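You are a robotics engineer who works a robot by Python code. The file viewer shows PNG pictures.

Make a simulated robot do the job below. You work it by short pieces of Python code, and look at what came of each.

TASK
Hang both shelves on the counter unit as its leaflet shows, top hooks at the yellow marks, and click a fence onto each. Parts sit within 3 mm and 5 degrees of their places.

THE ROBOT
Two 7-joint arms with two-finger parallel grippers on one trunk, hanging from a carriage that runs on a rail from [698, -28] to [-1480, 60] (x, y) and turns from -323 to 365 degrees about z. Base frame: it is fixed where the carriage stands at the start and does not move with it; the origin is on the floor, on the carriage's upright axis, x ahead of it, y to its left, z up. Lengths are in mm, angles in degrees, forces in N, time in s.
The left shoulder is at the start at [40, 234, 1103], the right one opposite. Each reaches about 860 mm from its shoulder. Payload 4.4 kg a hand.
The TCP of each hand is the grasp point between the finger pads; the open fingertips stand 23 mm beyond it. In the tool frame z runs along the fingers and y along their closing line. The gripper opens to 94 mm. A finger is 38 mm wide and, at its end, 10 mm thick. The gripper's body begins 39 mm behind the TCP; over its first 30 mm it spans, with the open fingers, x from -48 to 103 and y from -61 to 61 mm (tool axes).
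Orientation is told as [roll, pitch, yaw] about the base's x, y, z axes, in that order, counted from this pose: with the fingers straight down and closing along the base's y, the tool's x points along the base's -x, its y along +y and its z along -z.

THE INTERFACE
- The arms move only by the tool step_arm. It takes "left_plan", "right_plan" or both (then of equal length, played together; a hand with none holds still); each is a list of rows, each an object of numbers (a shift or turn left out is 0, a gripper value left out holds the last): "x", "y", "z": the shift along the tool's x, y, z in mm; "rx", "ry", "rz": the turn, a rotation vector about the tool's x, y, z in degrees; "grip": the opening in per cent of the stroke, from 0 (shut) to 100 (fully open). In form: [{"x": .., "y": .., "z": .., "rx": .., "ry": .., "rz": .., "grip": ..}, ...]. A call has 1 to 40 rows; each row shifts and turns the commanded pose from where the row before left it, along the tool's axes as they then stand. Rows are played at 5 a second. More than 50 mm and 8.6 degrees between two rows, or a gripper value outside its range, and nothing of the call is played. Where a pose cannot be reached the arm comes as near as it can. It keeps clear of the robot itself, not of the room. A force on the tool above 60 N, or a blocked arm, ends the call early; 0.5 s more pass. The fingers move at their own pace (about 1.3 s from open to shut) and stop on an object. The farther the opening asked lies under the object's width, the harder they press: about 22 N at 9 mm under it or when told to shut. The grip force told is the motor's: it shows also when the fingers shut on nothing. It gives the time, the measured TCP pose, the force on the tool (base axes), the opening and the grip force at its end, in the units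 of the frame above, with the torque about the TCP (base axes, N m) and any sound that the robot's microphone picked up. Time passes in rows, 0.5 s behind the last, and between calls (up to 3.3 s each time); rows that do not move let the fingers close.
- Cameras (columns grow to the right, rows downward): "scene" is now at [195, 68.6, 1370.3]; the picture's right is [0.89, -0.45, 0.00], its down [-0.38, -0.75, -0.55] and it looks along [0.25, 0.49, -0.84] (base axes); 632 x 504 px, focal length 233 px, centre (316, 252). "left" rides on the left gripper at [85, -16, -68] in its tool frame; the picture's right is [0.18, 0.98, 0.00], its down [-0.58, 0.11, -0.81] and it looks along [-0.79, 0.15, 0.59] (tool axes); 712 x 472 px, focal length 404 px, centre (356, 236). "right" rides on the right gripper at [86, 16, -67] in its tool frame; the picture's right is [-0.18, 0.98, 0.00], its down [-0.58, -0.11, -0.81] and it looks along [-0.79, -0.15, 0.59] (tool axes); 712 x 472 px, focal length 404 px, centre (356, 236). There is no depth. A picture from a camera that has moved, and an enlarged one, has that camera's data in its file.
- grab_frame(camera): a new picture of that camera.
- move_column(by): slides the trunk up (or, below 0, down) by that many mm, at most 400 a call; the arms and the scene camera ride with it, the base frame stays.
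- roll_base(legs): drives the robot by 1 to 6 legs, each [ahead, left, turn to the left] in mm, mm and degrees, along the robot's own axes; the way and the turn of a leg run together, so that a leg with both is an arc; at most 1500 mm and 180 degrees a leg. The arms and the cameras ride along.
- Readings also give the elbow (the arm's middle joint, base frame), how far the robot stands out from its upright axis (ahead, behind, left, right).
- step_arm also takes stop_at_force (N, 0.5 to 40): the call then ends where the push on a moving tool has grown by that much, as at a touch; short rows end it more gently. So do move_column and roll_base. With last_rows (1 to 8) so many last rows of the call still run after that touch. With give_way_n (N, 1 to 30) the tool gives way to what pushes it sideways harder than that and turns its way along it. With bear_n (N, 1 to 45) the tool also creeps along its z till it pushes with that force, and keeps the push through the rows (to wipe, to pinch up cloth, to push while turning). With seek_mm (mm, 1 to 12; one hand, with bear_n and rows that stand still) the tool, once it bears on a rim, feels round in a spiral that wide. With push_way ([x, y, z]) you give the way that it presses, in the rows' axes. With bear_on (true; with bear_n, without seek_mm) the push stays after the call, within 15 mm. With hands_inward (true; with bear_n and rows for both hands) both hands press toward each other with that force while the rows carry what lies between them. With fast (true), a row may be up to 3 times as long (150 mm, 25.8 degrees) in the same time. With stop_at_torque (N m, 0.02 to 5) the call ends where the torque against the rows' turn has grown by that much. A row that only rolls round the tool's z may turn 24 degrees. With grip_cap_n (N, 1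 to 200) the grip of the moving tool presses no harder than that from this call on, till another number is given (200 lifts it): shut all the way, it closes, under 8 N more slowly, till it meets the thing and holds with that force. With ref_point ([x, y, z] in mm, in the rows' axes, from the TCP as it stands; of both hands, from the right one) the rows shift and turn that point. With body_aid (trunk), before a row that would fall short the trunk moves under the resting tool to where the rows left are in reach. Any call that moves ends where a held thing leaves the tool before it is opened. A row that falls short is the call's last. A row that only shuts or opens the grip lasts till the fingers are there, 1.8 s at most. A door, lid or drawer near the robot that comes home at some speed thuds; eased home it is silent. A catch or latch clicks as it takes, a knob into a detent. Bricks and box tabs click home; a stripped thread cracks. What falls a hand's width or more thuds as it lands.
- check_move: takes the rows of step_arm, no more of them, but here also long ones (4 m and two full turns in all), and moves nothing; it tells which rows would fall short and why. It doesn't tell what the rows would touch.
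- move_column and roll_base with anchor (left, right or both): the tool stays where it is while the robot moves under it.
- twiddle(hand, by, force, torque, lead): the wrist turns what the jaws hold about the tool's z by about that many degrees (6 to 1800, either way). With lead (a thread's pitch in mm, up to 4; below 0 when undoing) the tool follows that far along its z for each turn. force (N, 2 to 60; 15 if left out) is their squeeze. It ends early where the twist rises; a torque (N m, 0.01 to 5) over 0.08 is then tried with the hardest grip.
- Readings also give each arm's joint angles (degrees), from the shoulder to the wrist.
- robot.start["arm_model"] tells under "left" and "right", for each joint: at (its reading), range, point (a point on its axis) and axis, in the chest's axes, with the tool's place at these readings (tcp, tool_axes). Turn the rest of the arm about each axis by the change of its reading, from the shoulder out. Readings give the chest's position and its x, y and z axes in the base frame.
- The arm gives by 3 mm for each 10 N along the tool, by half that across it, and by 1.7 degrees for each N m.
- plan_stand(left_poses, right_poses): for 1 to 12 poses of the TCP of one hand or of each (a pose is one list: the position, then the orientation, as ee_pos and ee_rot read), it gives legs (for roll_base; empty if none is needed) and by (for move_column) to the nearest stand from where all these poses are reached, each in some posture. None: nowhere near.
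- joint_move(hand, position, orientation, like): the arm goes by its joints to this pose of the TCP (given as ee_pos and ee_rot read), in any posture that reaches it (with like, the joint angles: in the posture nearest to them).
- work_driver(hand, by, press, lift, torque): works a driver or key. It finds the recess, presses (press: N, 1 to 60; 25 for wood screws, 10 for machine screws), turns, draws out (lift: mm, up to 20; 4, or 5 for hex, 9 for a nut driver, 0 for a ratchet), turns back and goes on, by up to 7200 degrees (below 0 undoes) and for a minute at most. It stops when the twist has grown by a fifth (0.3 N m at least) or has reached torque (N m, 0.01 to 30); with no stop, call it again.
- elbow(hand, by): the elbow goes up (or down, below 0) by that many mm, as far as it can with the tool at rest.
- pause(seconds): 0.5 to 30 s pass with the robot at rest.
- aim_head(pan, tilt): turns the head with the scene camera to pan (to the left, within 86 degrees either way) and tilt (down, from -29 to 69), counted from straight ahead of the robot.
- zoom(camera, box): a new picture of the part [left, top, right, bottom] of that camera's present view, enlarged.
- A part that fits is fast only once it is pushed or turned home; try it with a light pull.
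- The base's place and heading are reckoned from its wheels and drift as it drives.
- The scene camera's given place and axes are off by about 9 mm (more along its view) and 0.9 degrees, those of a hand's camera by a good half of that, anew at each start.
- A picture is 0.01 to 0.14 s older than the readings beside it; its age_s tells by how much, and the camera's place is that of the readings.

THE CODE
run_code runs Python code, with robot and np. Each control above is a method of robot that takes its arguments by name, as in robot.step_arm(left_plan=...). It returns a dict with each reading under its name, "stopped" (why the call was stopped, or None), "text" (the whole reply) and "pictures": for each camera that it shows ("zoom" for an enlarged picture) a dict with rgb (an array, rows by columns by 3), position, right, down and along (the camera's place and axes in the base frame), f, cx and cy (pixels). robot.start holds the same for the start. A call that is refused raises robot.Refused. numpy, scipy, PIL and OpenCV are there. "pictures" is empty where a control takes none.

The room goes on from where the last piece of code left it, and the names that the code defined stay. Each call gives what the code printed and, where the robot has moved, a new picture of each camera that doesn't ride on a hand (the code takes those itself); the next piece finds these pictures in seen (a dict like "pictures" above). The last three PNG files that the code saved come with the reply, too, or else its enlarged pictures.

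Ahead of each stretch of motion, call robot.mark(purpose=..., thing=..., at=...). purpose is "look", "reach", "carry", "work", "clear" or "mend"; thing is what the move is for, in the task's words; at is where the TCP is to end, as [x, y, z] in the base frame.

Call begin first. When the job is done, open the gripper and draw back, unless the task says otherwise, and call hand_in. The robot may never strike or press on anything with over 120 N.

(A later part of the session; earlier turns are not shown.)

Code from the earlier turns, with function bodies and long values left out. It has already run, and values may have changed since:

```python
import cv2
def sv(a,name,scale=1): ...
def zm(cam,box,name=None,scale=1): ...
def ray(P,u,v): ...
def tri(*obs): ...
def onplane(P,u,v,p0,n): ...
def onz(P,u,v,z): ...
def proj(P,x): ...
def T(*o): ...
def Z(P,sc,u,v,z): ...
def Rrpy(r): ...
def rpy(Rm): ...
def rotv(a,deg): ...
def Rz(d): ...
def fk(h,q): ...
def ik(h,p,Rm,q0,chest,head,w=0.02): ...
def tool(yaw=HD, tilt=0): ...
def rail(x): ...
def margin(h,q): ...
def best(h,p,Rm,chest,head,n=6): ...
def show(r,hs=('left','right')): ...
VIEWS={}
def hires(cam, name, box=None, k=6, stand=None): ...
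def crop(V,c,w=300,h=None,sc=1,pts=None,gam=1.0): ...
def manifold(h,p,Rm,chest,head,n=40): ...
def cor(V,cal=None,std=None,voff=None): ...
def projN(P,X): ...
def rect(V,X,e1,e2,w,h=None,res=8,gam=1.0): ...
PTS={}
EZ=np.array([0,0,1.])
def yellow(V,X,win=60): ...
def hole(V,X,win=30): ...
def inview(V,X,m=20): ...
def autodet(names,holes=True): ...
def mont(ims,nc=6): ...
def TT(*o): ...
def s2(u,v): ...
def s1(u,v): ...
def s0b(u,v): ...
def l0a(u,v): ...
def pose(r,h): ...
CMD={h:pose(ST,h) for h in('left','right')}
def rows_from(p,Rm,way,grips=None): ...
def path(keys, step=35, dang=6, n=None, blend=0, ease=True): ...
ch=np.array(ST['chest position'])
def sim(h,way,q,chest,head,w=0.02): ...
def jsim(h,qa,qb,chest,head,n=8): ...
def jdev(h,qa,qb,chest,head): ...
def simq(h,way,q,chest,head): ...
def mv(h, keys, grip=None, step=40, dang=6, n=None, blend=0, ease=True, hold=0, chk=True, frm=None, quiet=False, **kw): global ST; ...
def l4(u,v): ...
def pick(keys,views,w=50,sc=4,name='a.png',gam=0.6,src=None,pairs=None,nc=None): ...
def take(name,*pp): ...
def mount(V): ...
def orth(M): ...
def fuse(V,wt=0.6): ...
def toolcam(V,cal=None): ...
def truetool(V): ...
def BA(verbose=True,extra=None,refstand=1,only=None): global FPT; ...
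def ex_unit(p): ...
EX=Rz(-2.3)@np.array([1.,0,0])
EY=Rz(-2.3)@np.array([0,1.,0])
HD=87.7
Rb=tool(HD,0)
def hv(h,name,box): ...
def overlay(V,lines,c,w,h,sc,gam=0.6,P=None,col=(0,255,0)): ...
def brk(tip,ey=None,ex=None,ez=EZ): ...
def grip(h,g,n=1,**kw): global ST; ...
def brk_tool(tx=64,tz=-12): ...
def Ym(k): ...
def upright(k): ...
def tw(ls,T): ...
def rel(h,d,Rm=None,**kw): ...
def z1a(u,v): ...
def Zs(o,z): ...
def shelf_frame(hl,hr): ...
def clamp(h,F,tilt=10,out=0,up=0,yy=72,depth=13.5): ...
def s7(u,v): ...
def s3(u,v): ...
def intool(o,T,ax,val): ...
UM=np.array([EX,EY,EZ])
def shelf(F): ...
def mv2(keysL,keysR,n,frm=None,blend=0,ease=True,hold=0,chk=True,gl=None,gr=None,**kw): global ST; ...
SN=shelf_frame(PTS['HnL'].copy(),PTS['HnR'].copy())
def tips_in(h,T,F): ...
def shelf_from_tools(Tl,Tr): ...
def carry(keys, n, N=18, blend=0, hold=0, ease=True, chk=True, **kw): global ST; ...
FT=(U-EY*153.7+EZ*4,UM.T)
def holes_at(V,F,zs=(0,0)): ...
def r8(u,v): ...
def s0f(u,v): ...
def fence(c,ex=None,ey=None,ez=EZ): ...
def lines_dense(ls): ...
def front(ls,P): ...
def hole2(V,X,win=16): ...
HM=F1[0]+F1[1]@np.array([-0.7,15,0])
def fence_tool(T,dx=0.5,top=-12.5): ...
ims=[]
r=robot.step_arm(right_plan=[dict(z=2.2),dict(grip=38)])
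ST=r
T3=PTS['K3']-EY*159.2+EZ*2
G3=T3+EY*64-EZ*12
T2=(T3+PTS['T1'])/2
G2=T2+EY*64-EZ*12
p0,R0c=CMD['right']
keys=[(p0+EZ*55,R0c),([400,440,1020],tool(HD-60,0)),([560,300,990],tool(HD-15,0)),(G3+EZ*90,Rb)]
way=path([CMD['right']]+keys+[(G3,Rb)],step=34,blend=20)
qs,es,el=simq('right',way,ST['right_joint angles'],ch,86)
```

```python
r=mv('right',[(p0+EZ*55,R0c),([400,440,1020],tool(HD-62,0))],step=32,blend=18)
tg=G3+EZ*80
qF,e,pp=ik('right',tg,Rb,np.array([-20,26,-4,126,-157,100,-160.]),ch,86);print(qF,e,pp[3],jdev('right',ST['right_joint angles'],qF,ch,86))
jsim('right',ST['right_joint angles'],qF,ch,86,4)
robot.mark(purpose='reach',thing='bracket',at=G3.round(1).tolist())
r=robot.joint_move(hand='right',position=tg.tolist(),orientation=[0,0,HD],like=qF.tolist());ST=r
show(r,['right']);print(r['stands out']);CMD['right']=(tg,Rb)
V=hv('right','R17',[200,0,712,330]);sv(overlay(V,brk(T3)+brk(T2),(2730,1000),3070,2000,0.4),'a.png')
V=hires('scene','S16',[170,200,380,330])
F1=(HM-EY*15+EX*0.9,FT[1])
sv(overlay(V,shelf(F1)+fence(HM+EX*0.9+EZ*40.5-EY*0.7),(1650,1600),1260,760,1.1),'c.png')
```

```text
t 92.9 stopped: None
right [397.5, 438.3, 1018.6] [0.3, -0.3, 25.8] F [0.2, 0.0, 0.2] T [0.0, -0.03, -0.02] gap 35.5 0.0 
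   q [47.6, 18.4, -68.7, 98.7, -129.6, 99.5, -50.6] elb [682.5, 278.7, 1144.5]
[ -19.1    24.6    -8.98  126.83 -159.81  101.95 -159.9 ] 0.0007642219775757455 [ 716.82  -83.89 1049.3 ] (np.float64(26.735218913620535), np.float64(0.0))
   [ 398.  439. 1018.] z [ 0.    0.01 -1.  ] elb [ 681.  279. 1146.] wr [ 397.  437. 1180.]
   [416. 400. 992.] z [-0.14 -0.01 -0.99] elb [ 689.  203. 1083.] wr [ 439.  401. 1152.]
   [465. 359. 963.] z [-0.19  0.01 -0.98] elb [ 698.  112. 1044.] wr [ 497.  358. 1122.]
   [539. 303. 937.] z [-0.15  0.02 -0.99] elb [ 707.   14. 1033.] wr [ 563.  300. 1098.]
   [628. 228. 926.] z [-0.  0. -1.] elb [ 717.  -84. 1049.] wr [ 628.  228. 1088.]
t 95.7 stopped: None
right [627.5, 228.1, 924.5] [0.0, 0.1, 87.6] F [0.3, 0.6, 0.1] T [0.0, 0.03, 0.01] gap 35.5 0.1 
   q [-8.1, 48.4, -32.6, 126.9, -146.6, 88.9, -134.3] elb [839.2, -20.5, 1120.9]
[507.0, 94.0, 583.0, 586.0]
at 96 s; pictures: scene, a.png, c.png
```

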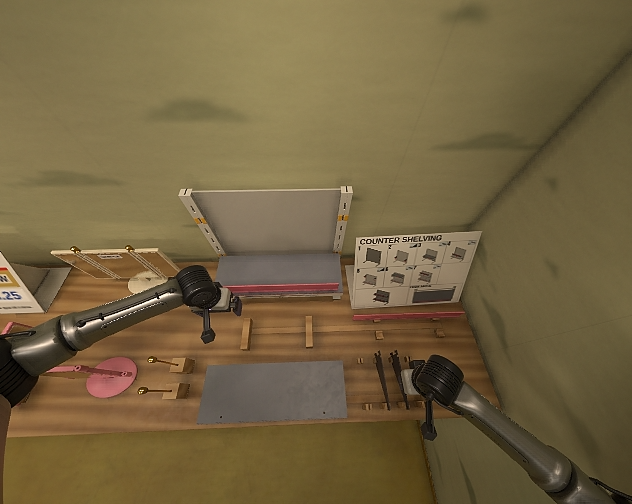

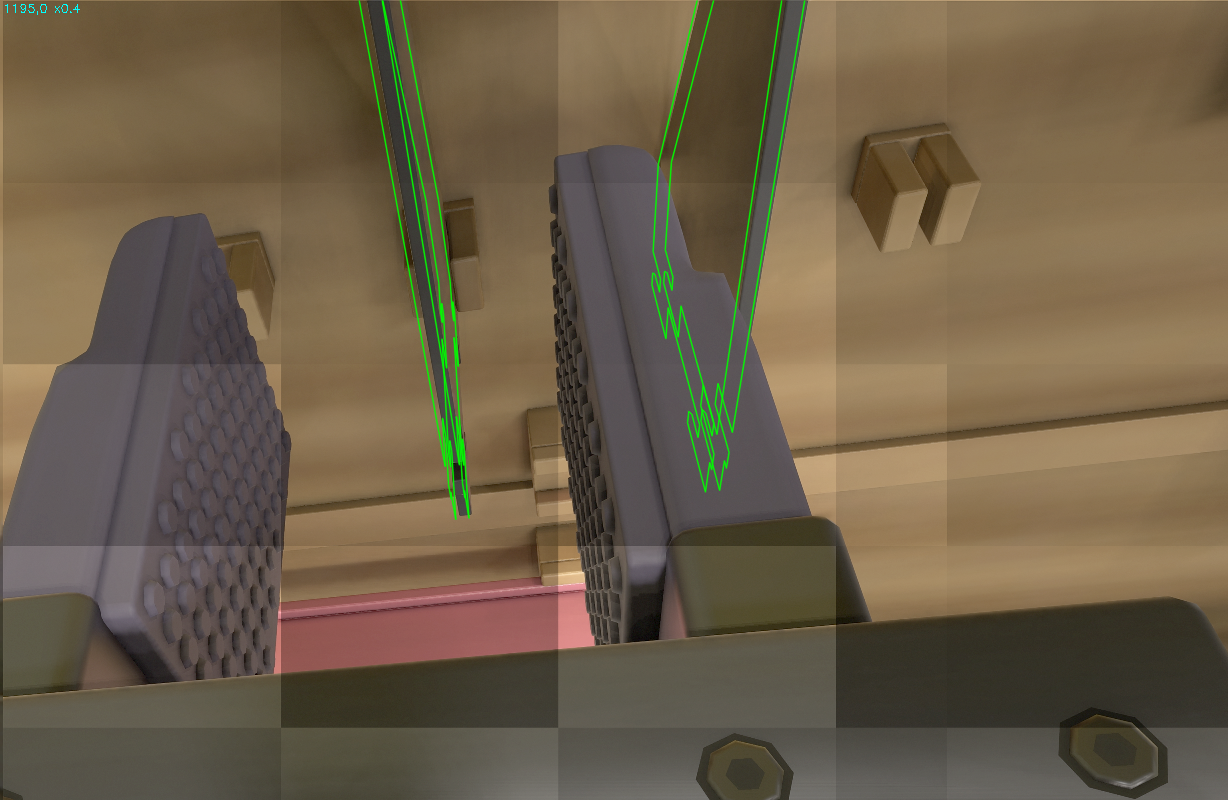

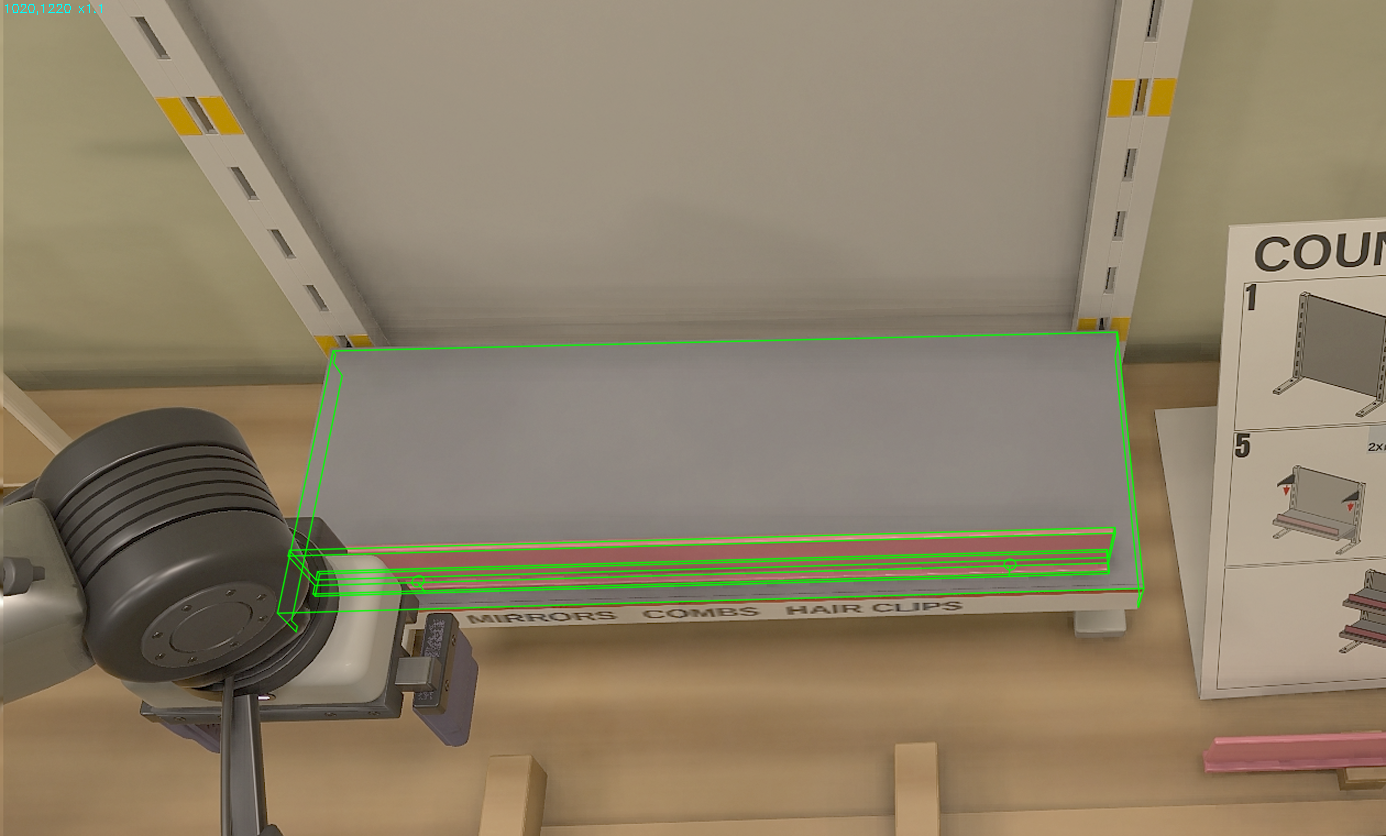

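```python
TR=truetool(VIEWS['R17']);print(TR[0],rpy(TR[1]))
r=robot.elbow(hand='right',by=-55);ST=r;show(r,['right'])
r=mv('right',[(G3-EX*1.5-EZ*1,Rb)],frm=TR,n=7)
V=hv('right','R18',[150,0,712,330]);T18=truetool(V);print(T18[0],rpy(T18[1]))
sv(overlay(V,brk(T3)+brk(T2),(2580,1000),3380,2000,0.4),'a.png')
```

```text
[627.18 228.2  924.92] [ 0.11  0.11 87.64]
t 96.9 stopped: None
right [627.6, 228.5, 925.0] [0.0, 0.2, 87.6] F [-0.2, -1.0, -0.1] T [-0.01, -0.02, -0.03] gap 35.5 0.0 
   q [-17.6, 31.1, -13.9, 126.8, -155.6, 99.3, -152.8] elb [750.5, -72.2, 1066.0]
t 98.8 stopped: None
right [626.3, 228.4, 845.3] [0.0, 0.1, 87.6] F [-0.1, -1.0, 0.4] T [0.02, 0.03, -0.01] gap 35.5 0.1 
   q [-11.0, 40.5, -31.9, 113.5, -153.3, 80.8, -142.1] elb [802.1, -34.0, 1091.5]
[626.21 228.96 845.34] [ 0.06  0.08 87.59]
at 99 s; pictures: scene, a.png
```

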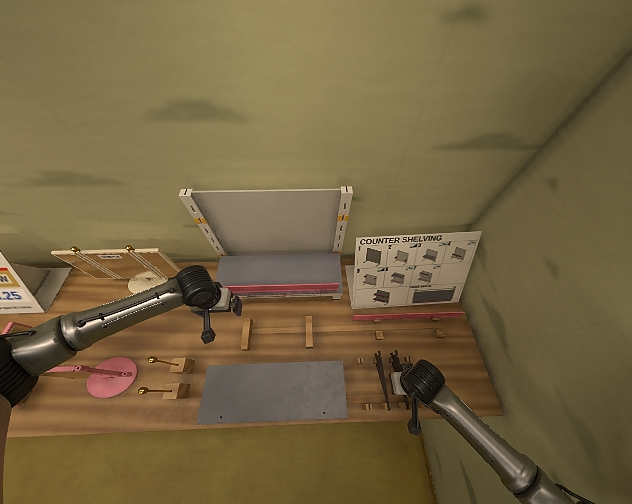

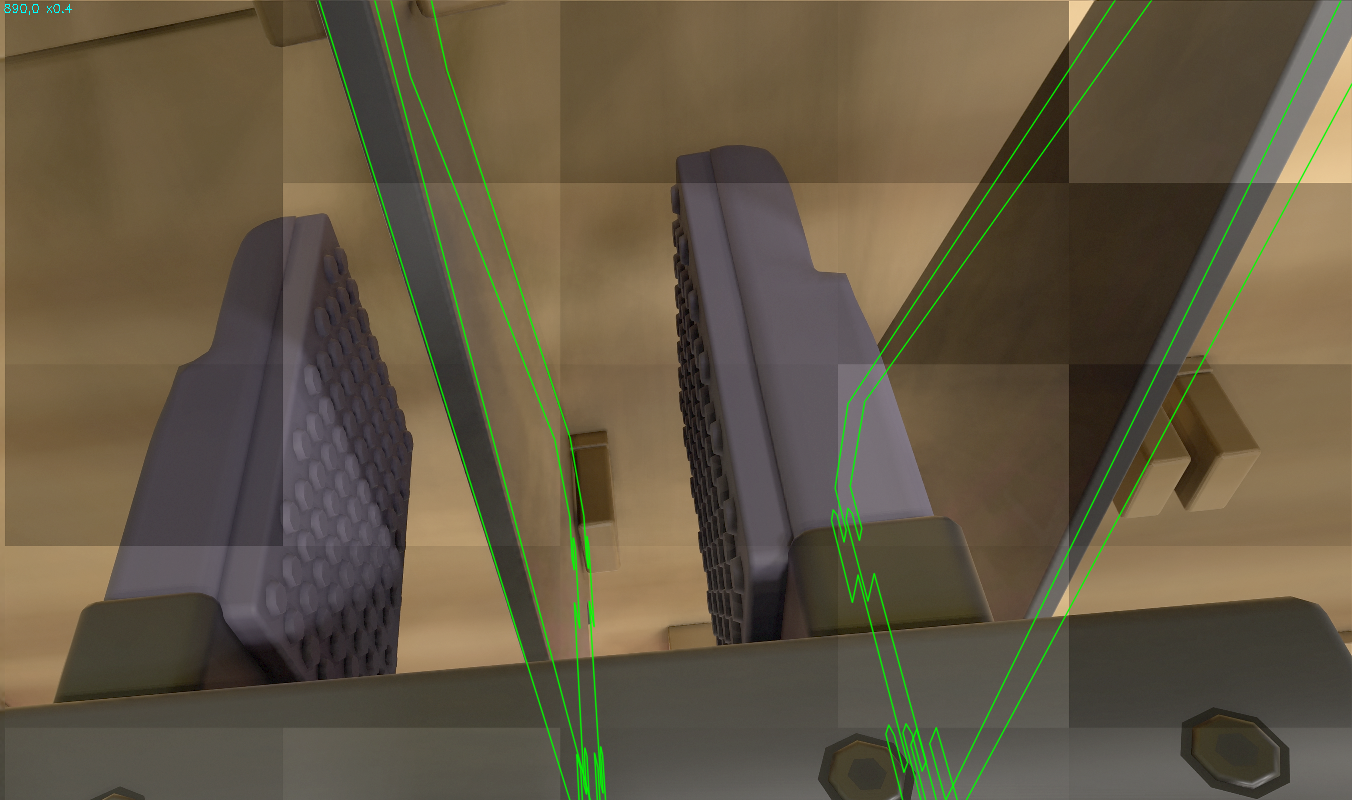

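```python
p,Rm=CMD['right'];p2=p+EX*1.2
r=robot.step_arm(right_plan=rows_from(p,Rm,[(p2,Rm)],[22])+[dict(grip=0)]);ST=r;show(r,['right']);CMD['right']=(p2,Rm)
tx=(np.array(r['right_ee_pos'])*0.5+T18[0]*0.5-T3)@EY;tz=-(T3[2]-(r['right_ee_pos'][2]+0.5));print(tx,tz)
slot=Ym('YRu')+EY*0.3
INS=slot-EY*(149.5-tx)+EZ*(13.0+tz);PRE=INS-EY*24;print(INS)
p0=CMD['right'][0]
keys=[(p0+[0,0,50],Rb),(p0+[-15,45,120],Rb),(PRE-EY*110+[10,0,-10],Rb),(PRE,Rb)]
way=path([CMD['right']]+keys,step=34,blend=22)
qs,es,el=simq('right',way,ST['right_joint angles'],ch,86);print(len(way),es.max(),qs[-1].round(0),el[:,0].max(),el[-1],min(margin('right',q) for q in qs))
print(np.array([w[0] for w in way]).round(0).tolist());print(el.round(0).tolist());print(qs[:,5].round(0))
print(robot.check_move(right_plan=rows_from(*CMD['right'],way))['text'])
```

```text
t 99.6 stopped: None
right [628.7, 229.3, 846.5] [0.1, -0.4, 87.6] F [0.6, 0.8, 0.3] T [0.0, -0.01, -0.02] gap 3.0 22.0 
   q [-11.3, 40.7, -31.8, 113.7, -153.7, 80.2, -142.0] elb [802.9, -39.1, 1091.3]
64.71132391613288 -11.059207836512996
[ 472.11  575.74 1120.25]
19 0.0033283213707634286 [  58.   18.  -55.   85. -124.  107. -130.] 815.2405428273995 [ 686.49  318.64 1203.45] 3.000000000000014
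[[628.0, 229.0, 851.0], [628.0, 229.0, 864.0], [628.0, 229.0, 885.0], [625.0, 239.0, 913.0], [619.0, 257.0, 940.0], [611.0, 275.0, 966.0], [595.0, 296.0, 986.0], [578.0, 318.0, 1004.0], [560.0, 339.0, 1022.0], [543.0, 361.0, 1041.0], [525.0, 382.0, 1059.0], [508.0, 404.0, 1078.0], [490.0, 425.0, 1096.0], [478.0, 450.0, 1110.0], [475.0, 482.0, 1114.0], [473.0, 513.0, 1117.0], [472.0, 534.0, 1119.0], [471.0, 547.0, 1120.0], [471.0, 552.0, 1120.0]]
[[802.0, -37.0, 1090.0], [806.0, -37.0, 1093.0], [812.0, -36.0, 1098.0], [815.0, -26.0, 1099.0], [813.0, -6.0, 1095.0], [807.0, 16.0, 1090.0], [792.0, 44.0, 1081.0], [775.0, 74.0, 1074.0], [774.0, 113.0, 1084.0], [774.0, 153.0, 1101.0], [768.0, 189.0, 1118.0], [758.0, 221.0, 1135.0], [745.0, 250.0, 1152.0], [730.0, 272.0, 1166.0], [717.0, 287.0, 1177.0], [705.0, 301.0, 1187.0], [695.0, 311.0, 1196.0], [689.0, 317.0, 1202.0], [686.0, 319.0, 1203.0]]
[ 81.  83.  86.  90.  96. 101. 106. 111. 112. 112. 112. 112. 112. 112. 111. 109. 108. 107. 107.]
every row is in reach
at 100 s; pictures: scene
```

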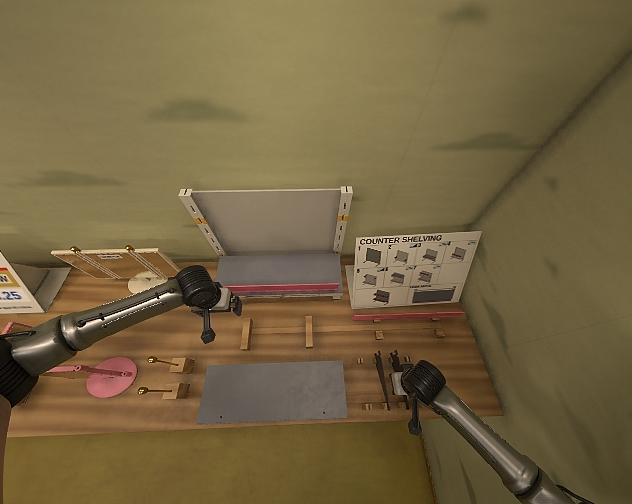

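```python
robot.mark(purpose='carry',thing='bracket',at=(INS-EZ*12.5).round(1).tolist())
keys=[(p0+[0,0,45],Rb),(p0+[-10,50,92],Rb),([530,390,1015],Rb),(PRE-EY*70+[0,0,-12],Rb),(PRE,Rb)]
way=path([CMD['right']]+keys,step=34,blend=20)
qs,es,el=simq('right',way,ST['right_joint angles'],ch,86);print(len(way),es.max(),el[:,0].max(),qs[:,5].max())
r=mv('right',keys,step=34,blend=20)
V=hv('right','R19',[200,0,560,330])
T6=truetool(V);print(T6[0],rpy(T6[1]),UM@(T6[0]-PRE))
def upright(k):
    c=Ym(k)+EY*0.3;ls=[];z0=-2 if k[2]=='l' else -6
    for i in range(z0,z0+8):
        o=c+EZ*50*i;ls.append([o+EX*a+EZ*b for a,b in[(-2.8,-13),(2.8,-13),(2.8,13),(-2.8,13),(-2.8,-13)]])
    for sx in(-15,15): ls.append([c+EX*sx+EZ*(z0*50-26),c+EX*sx+EZ*(z0*50+390)])
    return ls
sv(overlay(V,front(tw(brk_tool(tx,tz),T6)+upright('YRu')+shelf(F1),cor(V)),(2250,1000),2200,2000,0.5),'a.png')
V=hires('scene','S17',[310,160,400,280]);c=projN(cor(V),slot-EZ*20)
sv(overlay(V,upright('YRu')+tw(brk_tool(tx,tz),T6),c+[20,50],400,500,2.2,gam=0.6),'b.png')
```

```text
19 0.0028211899980007072 812.1762278504702 111.99999999999999
t 103.8 stopped: None
right [469.5, 550.3, 1120.3] [0.1, 0.0, 87.5] F [-0.3, -0.4, -0.9] T [-0.05, -0.01, 0.01] gap 2.8 21.9 
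   q [64.6, 21.9, -66.9, 85.0, -114.9, 99.8, -125.4] elb [706.3, 330.1, 1240.3]
[ 469.57  550.3  1120.36] [ 0.08 -0.02 87.53] [-1.52 -1.53  0.11]
at 104 s; pictures: scene, a.png, b.png
```

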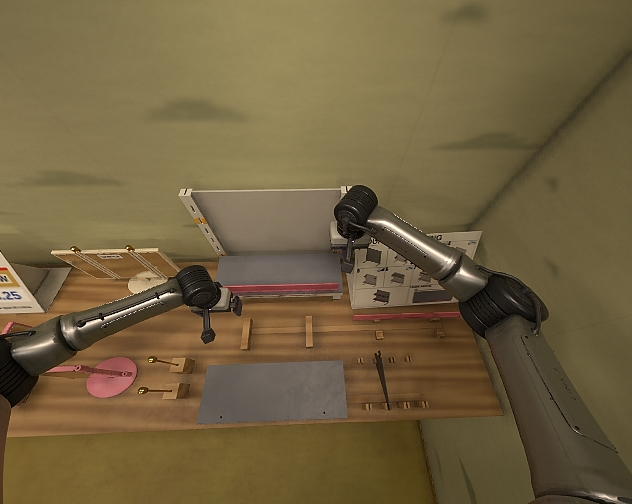

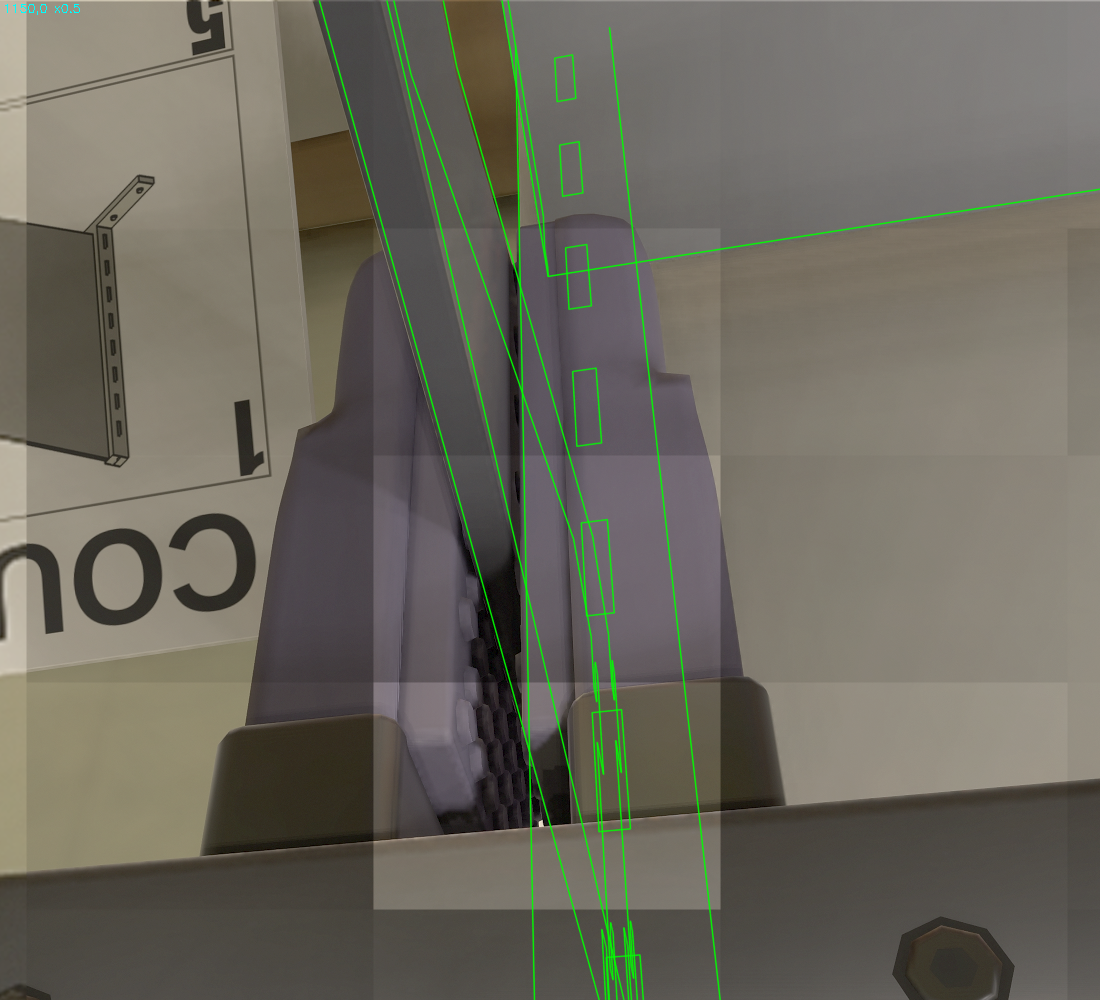

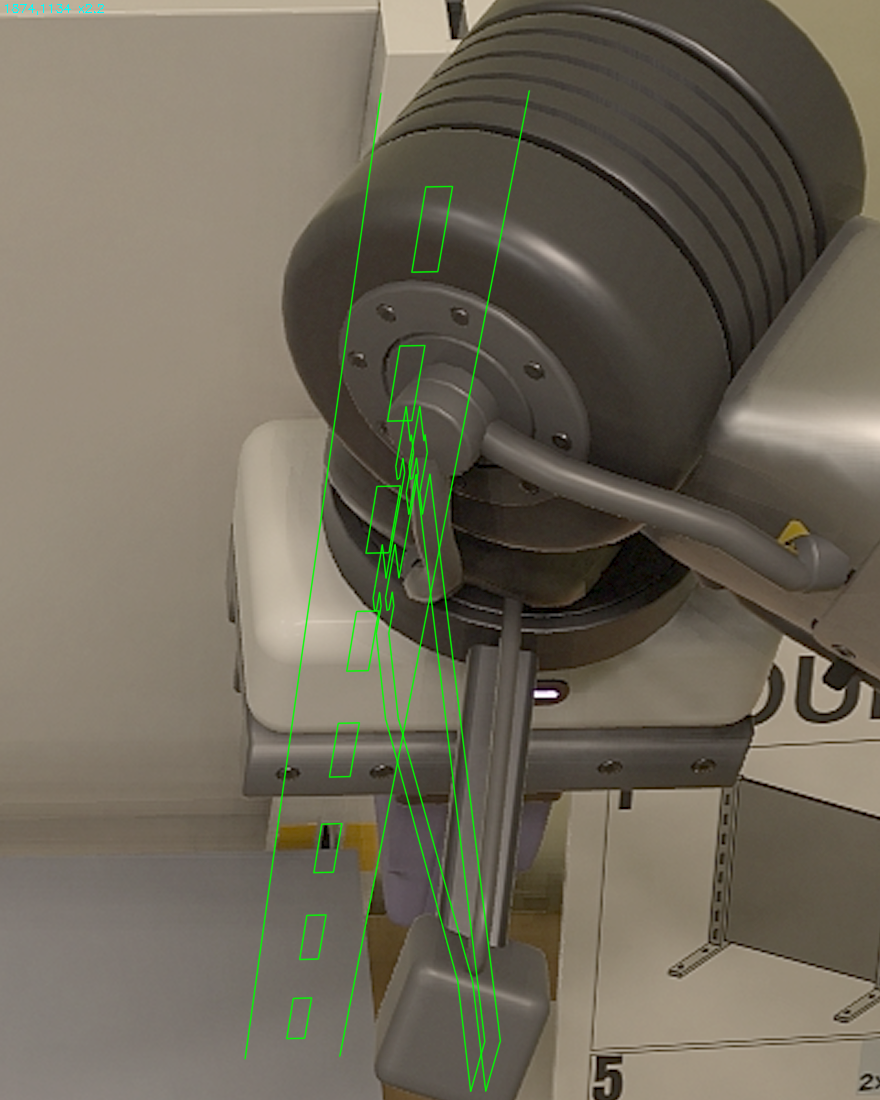

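```python
Tc=toolcam(VIEWS['R3'])
SCR=np.array([onplane(Tc,u/.33,v/.33,[26,0,0],[1,0,0]) for u,v in[(165,696),(384,682),(1009,641),(1313,621)]]);print(SCR)
def screws(V,T,h='right'):
    n=T[1][:,0];X=T[0]+T[1]@np.array([26,0,SCR[:,2].mean()])
    im,G=rect(V,X,-T[1][:,1],-T[1][:,2],110,30,res=10,gam=0.5)
    for q in SCR: cv2.drawMarker(im,(int((55-q[1])*10),150),(0,255,0),cv2.MARKER_CROSS,20,1)
    return im
sv(mont([screws(VIEWS['S9'],truetool(VIEWS['R6'])),screws(VIEWS['S17'],T6)],1),'a.png')
```

```text
[[ 26.   -40.5  -47.41]
 [ 26.   -22.35 -47.47]
 [ 26.    21.72 -47.54]
 [ 26.    39.83 -47.56]]
at 104 s; pictures: a.png
```

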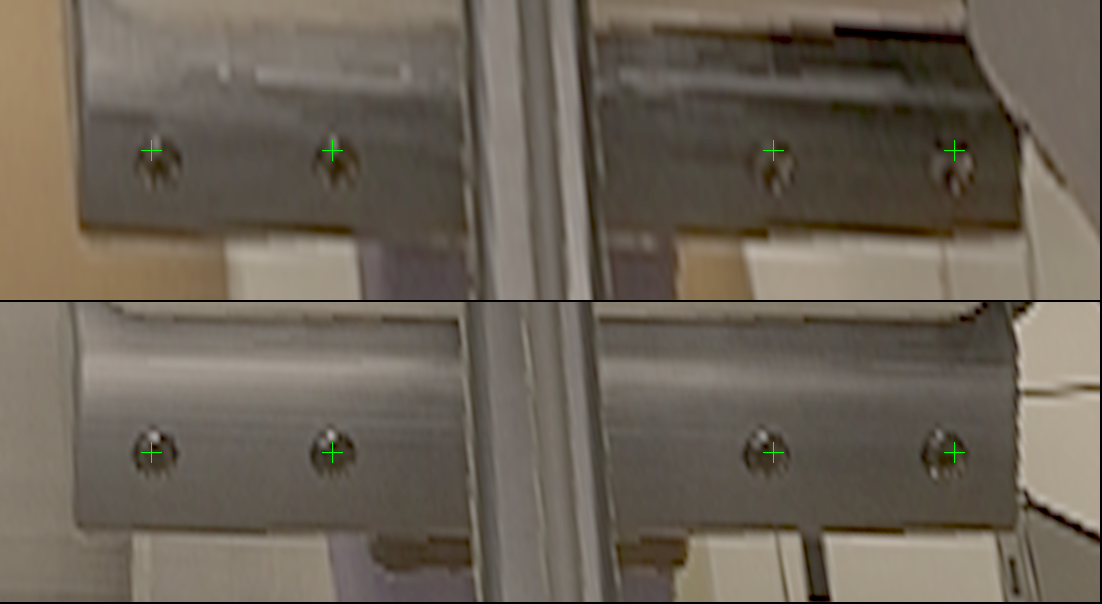

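```python
p=CMD['right'][0]
r=mv('right',[(p+EY*8+EX*1.3,Rb),(p+EY*28.5+EX*1.3,Rb)],step=3,ease=False,stop_at_force=5)
e=UM@(np.array(r['right_ee_pos'])-INS);print(e)
if e[1]>-2.5:
    robot.mark(purpose='work',thing='bracket',at=(INS-EZ*12.5).round(1).tolist())
    p=CMD['right'][0];CMD['right']=(p,Rb)
    r=mv('right',[(p-EZ*17+EY*0.5,Rb)],step=2,ease=False,stop_at_force=7)
    print(UM@(np.array(r['right_ee_pos'])-INS))
```

```text
t 106.3 stopped: stopped in row 10 (right hand): the force on the tool changed by as much as was asked; the commanded pose now lies on the row's line, as far along as the tool got
right [473.0, 574.5, 1119.2] [0.1, 0.1, 87.8] F [-0.2, -0.5, -1.4] T [-0.06, -0.01, 0.04] gap 2.8 22.3 
   q [66.3, 20.0, -67.3, 78.4, -114.8, 98.3, -129.7] elb [696.9, 338.8, 1245.4]
[ 0.93 -1.21 -1.05]
t 108.7 stopped: stopped in row 9 (right hand): the force on the tool changed by as much as was asked; the commanded pose now lies on the row's line, as far along as the tool got
right [473.8, 576.3, 1107.5] [0.1, -0.1, 87.9] F [-1.0, -3.7, 0.1] T [0.09, -0.01, 0.07] gap 2.8 22.4 
   q [65.5, 19.9, -68.0, 77.8, -115.4, 96.9, -130.1] elb [697.6, 335.7, 1241.7]
[  1.66   0.62 -12.75]
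at 109 s; pictures: scene
```

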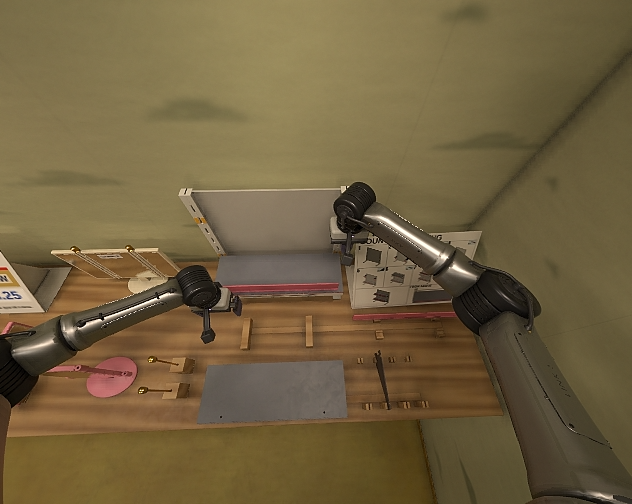

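```python
robot.mark(purpose='clear',thing='bracket',at=[465,480,1165])
p=CMD['right'][0];p2=p-EX*1.6-EY*0.6
r=robot.step_arm(right_plan=rows_from(p,Rb,[(p2,Rb),(p2,Rb)],[None,None])+[dict(grip=30)]);ST=r;show(r,['right']);CMD['right']=(p2,Rb)
r=mv('right',[(p2+EZ*50-EY*30,Rb),([465,470,1160],Rb)],step=28,blend=18)
robot.mark(purpose='reach',thing='bracket',at=G2.round(1).tolist())
G2=G2+EX*0.6
CMD['left']=(CMD['left'][0],Rb)
keys=[([300,340,990],Rb),(G2+EZ*80-EX*30+EZ*10,Rb),(G2+EZ*80,Rb)]
way=path([CMD['left']]+keys+[(G2,Rb)],step=38,blend=30)
qs,es,el=simq('left',way,ST['left_joint angles'],ch,86);print(len(way),es.max(),qs[-1].round(0),el[-1],min(margin('left',q) for q in qs))
print(robot.check_move(left_plan=rows_from(*CMD['left'],way))['text'])
V=hires('scene','S18',[310,160,400,280]);c=projN(cor(V),slot-EZ*20)
seatRu=Ym('YRu')+EY*0.3-EY*149.5+EZ*0.7
sv(overlay(V,brk(seatRu),c+[20,80],240,380,3,gam=0.6),'b.png')
```

```text
t 109.8 stopped: None
right [472.9, 575.2, 1107.8] [0.1, -0.2, 87.7] F [0.2, 0.1, -0.6] T [0.01, 0.02, 0.03] gap 27.7 0.2 
   q [65.5, 19.8, -68.1, 77.8, -115.5, 96.9, -129.8] elb [697.8, 335.5, 1240.9]
t 111.5 stopped: None
right [464.2, 469.1, 1159.7] [0.1, -0.2, 87.7] F [0.7, 0.8, -0.1] T [0.0, -0.08, 0.01] gap 27.7 0.0 
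   q [68.6, 29.3, -72.6, 105.6, -106.6, 100.8, -109.9] elb [752.9, 319.1, 1265.6]
21 0.001431618053331166 [ 37. -18. -99.  63.  41. -77.  93.] [ 260.69  237.43 1103.03] 5.375043538447564
every row is in reach
at 111 s; pictures: scene, b.png
```

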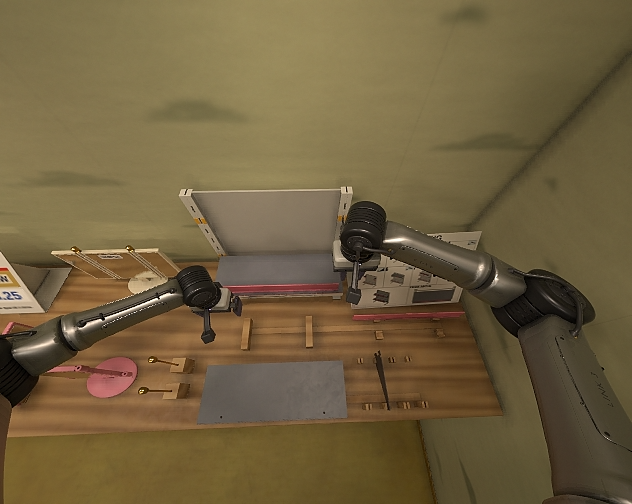

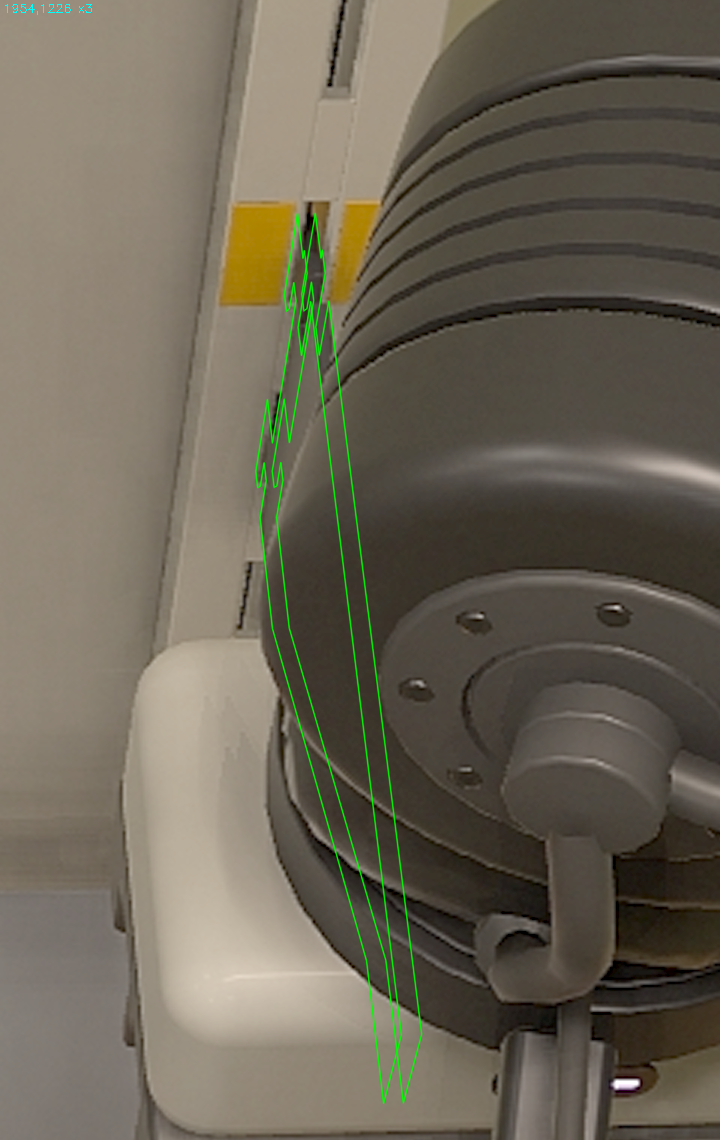

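```python
r=mv('left',keys,step=38,blend=30,grip=37)
V=hv('left','L21',[150,0,600,330]);TL=truetool(V);print(TL[0],rpy(TL[1]))
T2=T2+EX*0.6
sv(overlay(V,brk(T2),(2250,1000),2700,2000,0.45),'a.png')
V=hv('right','R20',[200,0,560,330]);sv(overlay(V,front(brk(seatRu)+shelf(F1),cor(V)),(2250,1000),2200,2000,0.45),'b.png')
```

```text
t 115.6 stopped: None
left [570.6, 232.8, 928.1] [-0.2, 0.0, 87.4] F [-0.1, 0.1, 0.0] T [-0.01, -0.04, 0.01] gap 35.1 0.1 
   q [42.0, -14.9, -95.2, 78.6, 43.0, -88.9, 97.4] elb [247.6, 269.4, 1117.9]
[570.42 232.4  928.  ] [-0.18 -0.02 87.41]
at 116 s; pictures: scene, a.png, b.png
```

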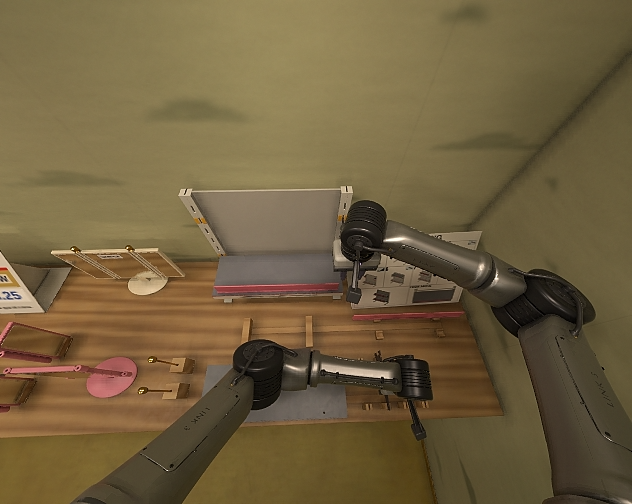

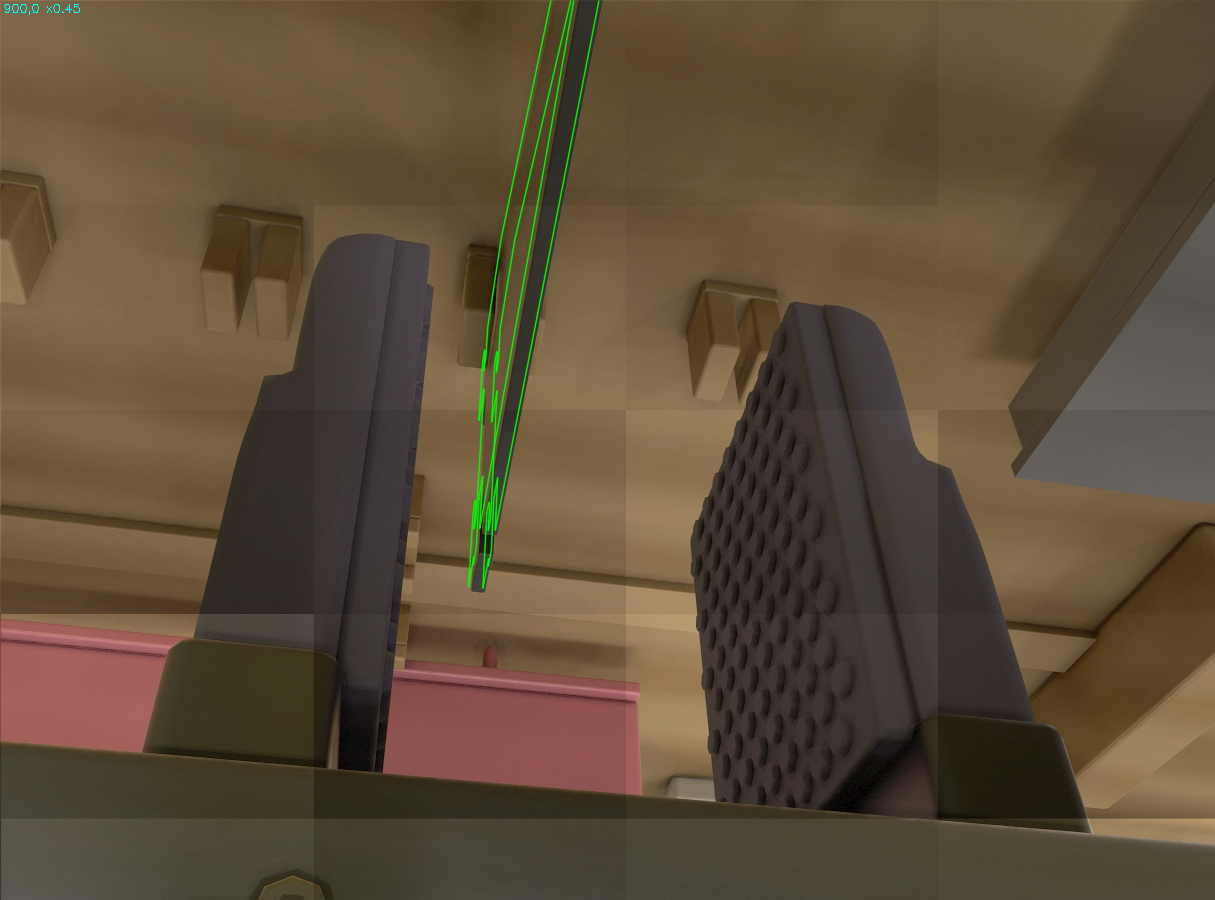

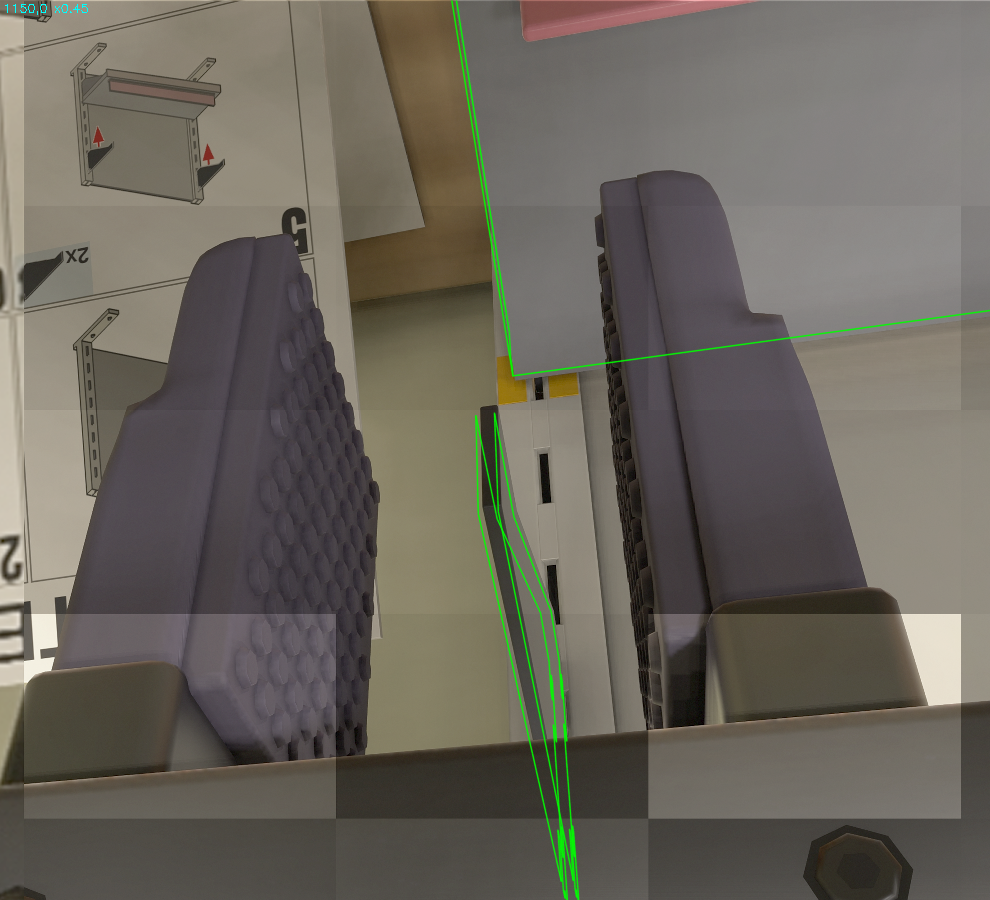

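```python
r=mv('left',[(G2-EX*0.5,Rb)],frm=TL,n=7)
V=hv('left','L22',[150,0,712,330]);T22=truetool(V);print(T22[0],rpy(T22[1]),UM@(T22[0]-G2))
sv(overlay(V,front(brk(T2)+shelf(SN),cor(V)),(2580,1000),3380,2000,0.4),'a.png')
```

```text
t 117.7 stopped: None
left [575.1, 228.7, 847.1] [-0.2, 0.0, 87.4] F [0.0, 0.2, -0.3] T [-0.04, 0.0, -0.02] gap 35.1 0.2 
   q [40.8, -18.4, -105.0, 63.3, 45.9, -74.3, 95.9] elb [266.9, 248.9, 1118.1]
[574.32 227.92 846.88] [-0.28 -0.02 87.41] [ 0.89 -2.6   0.78]
at 118 s; pictures: scene, a.png
```

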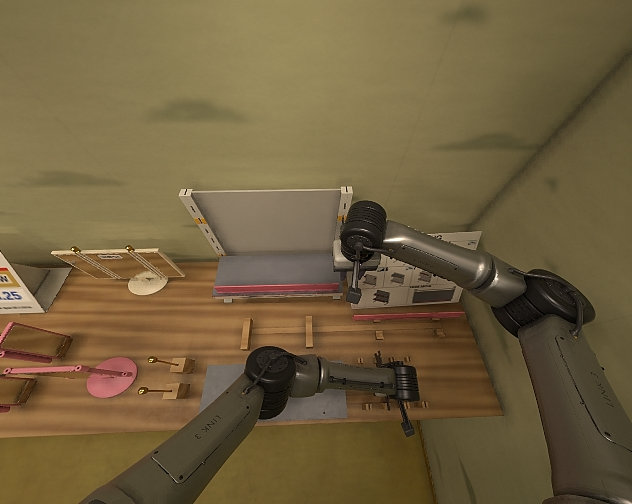

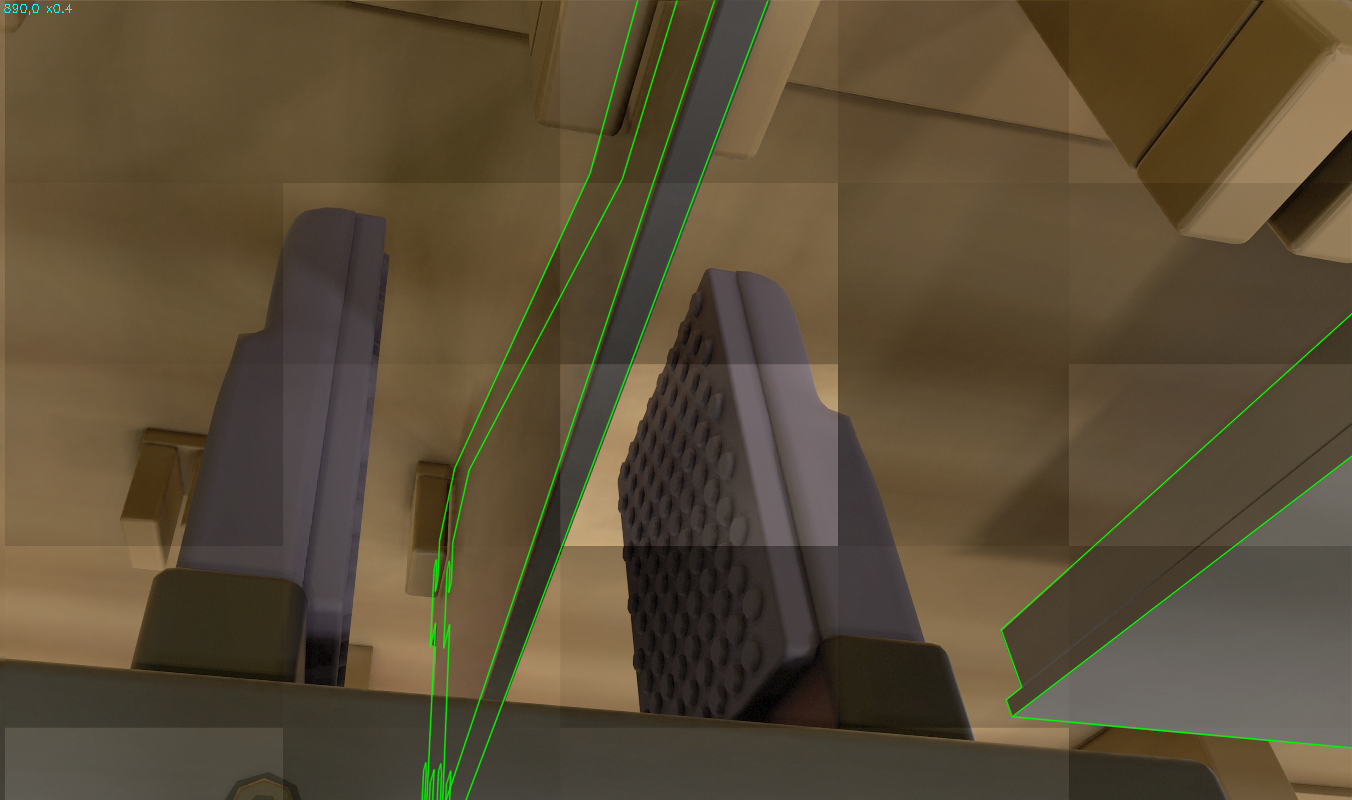

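```python
p,Rm=CMD['left'];p2=p-EX*0.8
r=robot.step_arm(left_plan=rows_from(p,Rm,[(p2,Rm)],[22])+[dict(grip=0)]);ST=r;show(r,['left']);CMD['left']=(p2,Rm)
tx=(T22[0]-T2)@EY;tz=-(T2[2]-T22[0][2]);print(tx,tz)
slot=Ym('YLu')+EY*0.3
INS=slot-EY*(149.5-tx)+EZ*(13.0+tz);PRE=INS-EY*24;print(INS)
robot.mark(purpose='carry',thing='bracket',at=(INS-EZ*12.5).round(1).tolist())
p0=CMD['left'][0];Rm=CMD['left'][1]
keys=[(p0+[0,0,45],Rm),(p0+[-50,15,95],Rm),([300,300,960],Rb),([110,440,1085],Rb),(PRE-EY*45+[4,0,0],Rb),(PRE,Rb)]
way=path([CMD['left']]+keys,step=40,blend=25)
qs,es,el=simq('left',way,ST['left_joint angles'],ch,86);print(len(way),es.max(),qs[-1].round(0),el[-1],min(margin('left',q) for q in qs))
r=mv('left',keys,step=40,blend=25)
V=hv('left','L23',[150,0,600,330]);T7=truetool(V);print(T7[0],rpy(T7[1]),UM@(T7[0]-PRE))
sv(overlay(V,front(tw(brk_tool(tx,tz),T7)+upright('YLu')+shelf(F1),cor(V)),(2250,1000),2700,2000,0.4),'a.png')
V=hires('scene','S19',[150,170,250,290]);c=projN(cor(V),slot-EZ*20)
a=overlay(V,upright('YLu')+tw(brk_tool(tx,tz),T7),c,170,200,4.5,gam=0.6);b=crop(V,c,170,200,4.5,gam=0.6)
sv(np.hstack([a,b]),'b.png')
```

```text
t 118.8 stopped: None
left [573.4, 228.4, 846.7] [-0.4, -0.1, 87.7] F [-0.1, 0.2, 1.5] T [0.05, 0.0, -0.03] gap 2.9 22.3 
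   q [40.8, -18.1, -104.8, 63.9, 45.7, -74.5, 96.3] elb [264.1, 251.2, 1119.3]
61.40102558678768 -11.222631010902319
[  52.23  589.39 1120.14]
24 0.001464604275494222 [ 77.  51. -87.  91.  82. -83.  42.] [-150.92  312.3  1326.89] 4.3155025600791
t 124.1 stopped: None
left [52.8, 567.6, 1119.5] [-0.4, 0.0, 87.7] F [0.0, 0.3, -1.3] T [-0.05, 0.0, 0.0] gap 2.7 22.1 
   q [77.5, 51.2, -87.8, 90.7, 82.3, -82.4, 41.5] elb [-149.6, 313.2, 1326.7]
[  51.72  567.51 1119.52] [-0.29  0.03 87.7 ] [ 0.37  2.12 -0.61]
at 124 s; pictures: scene, a.png, b.png
```

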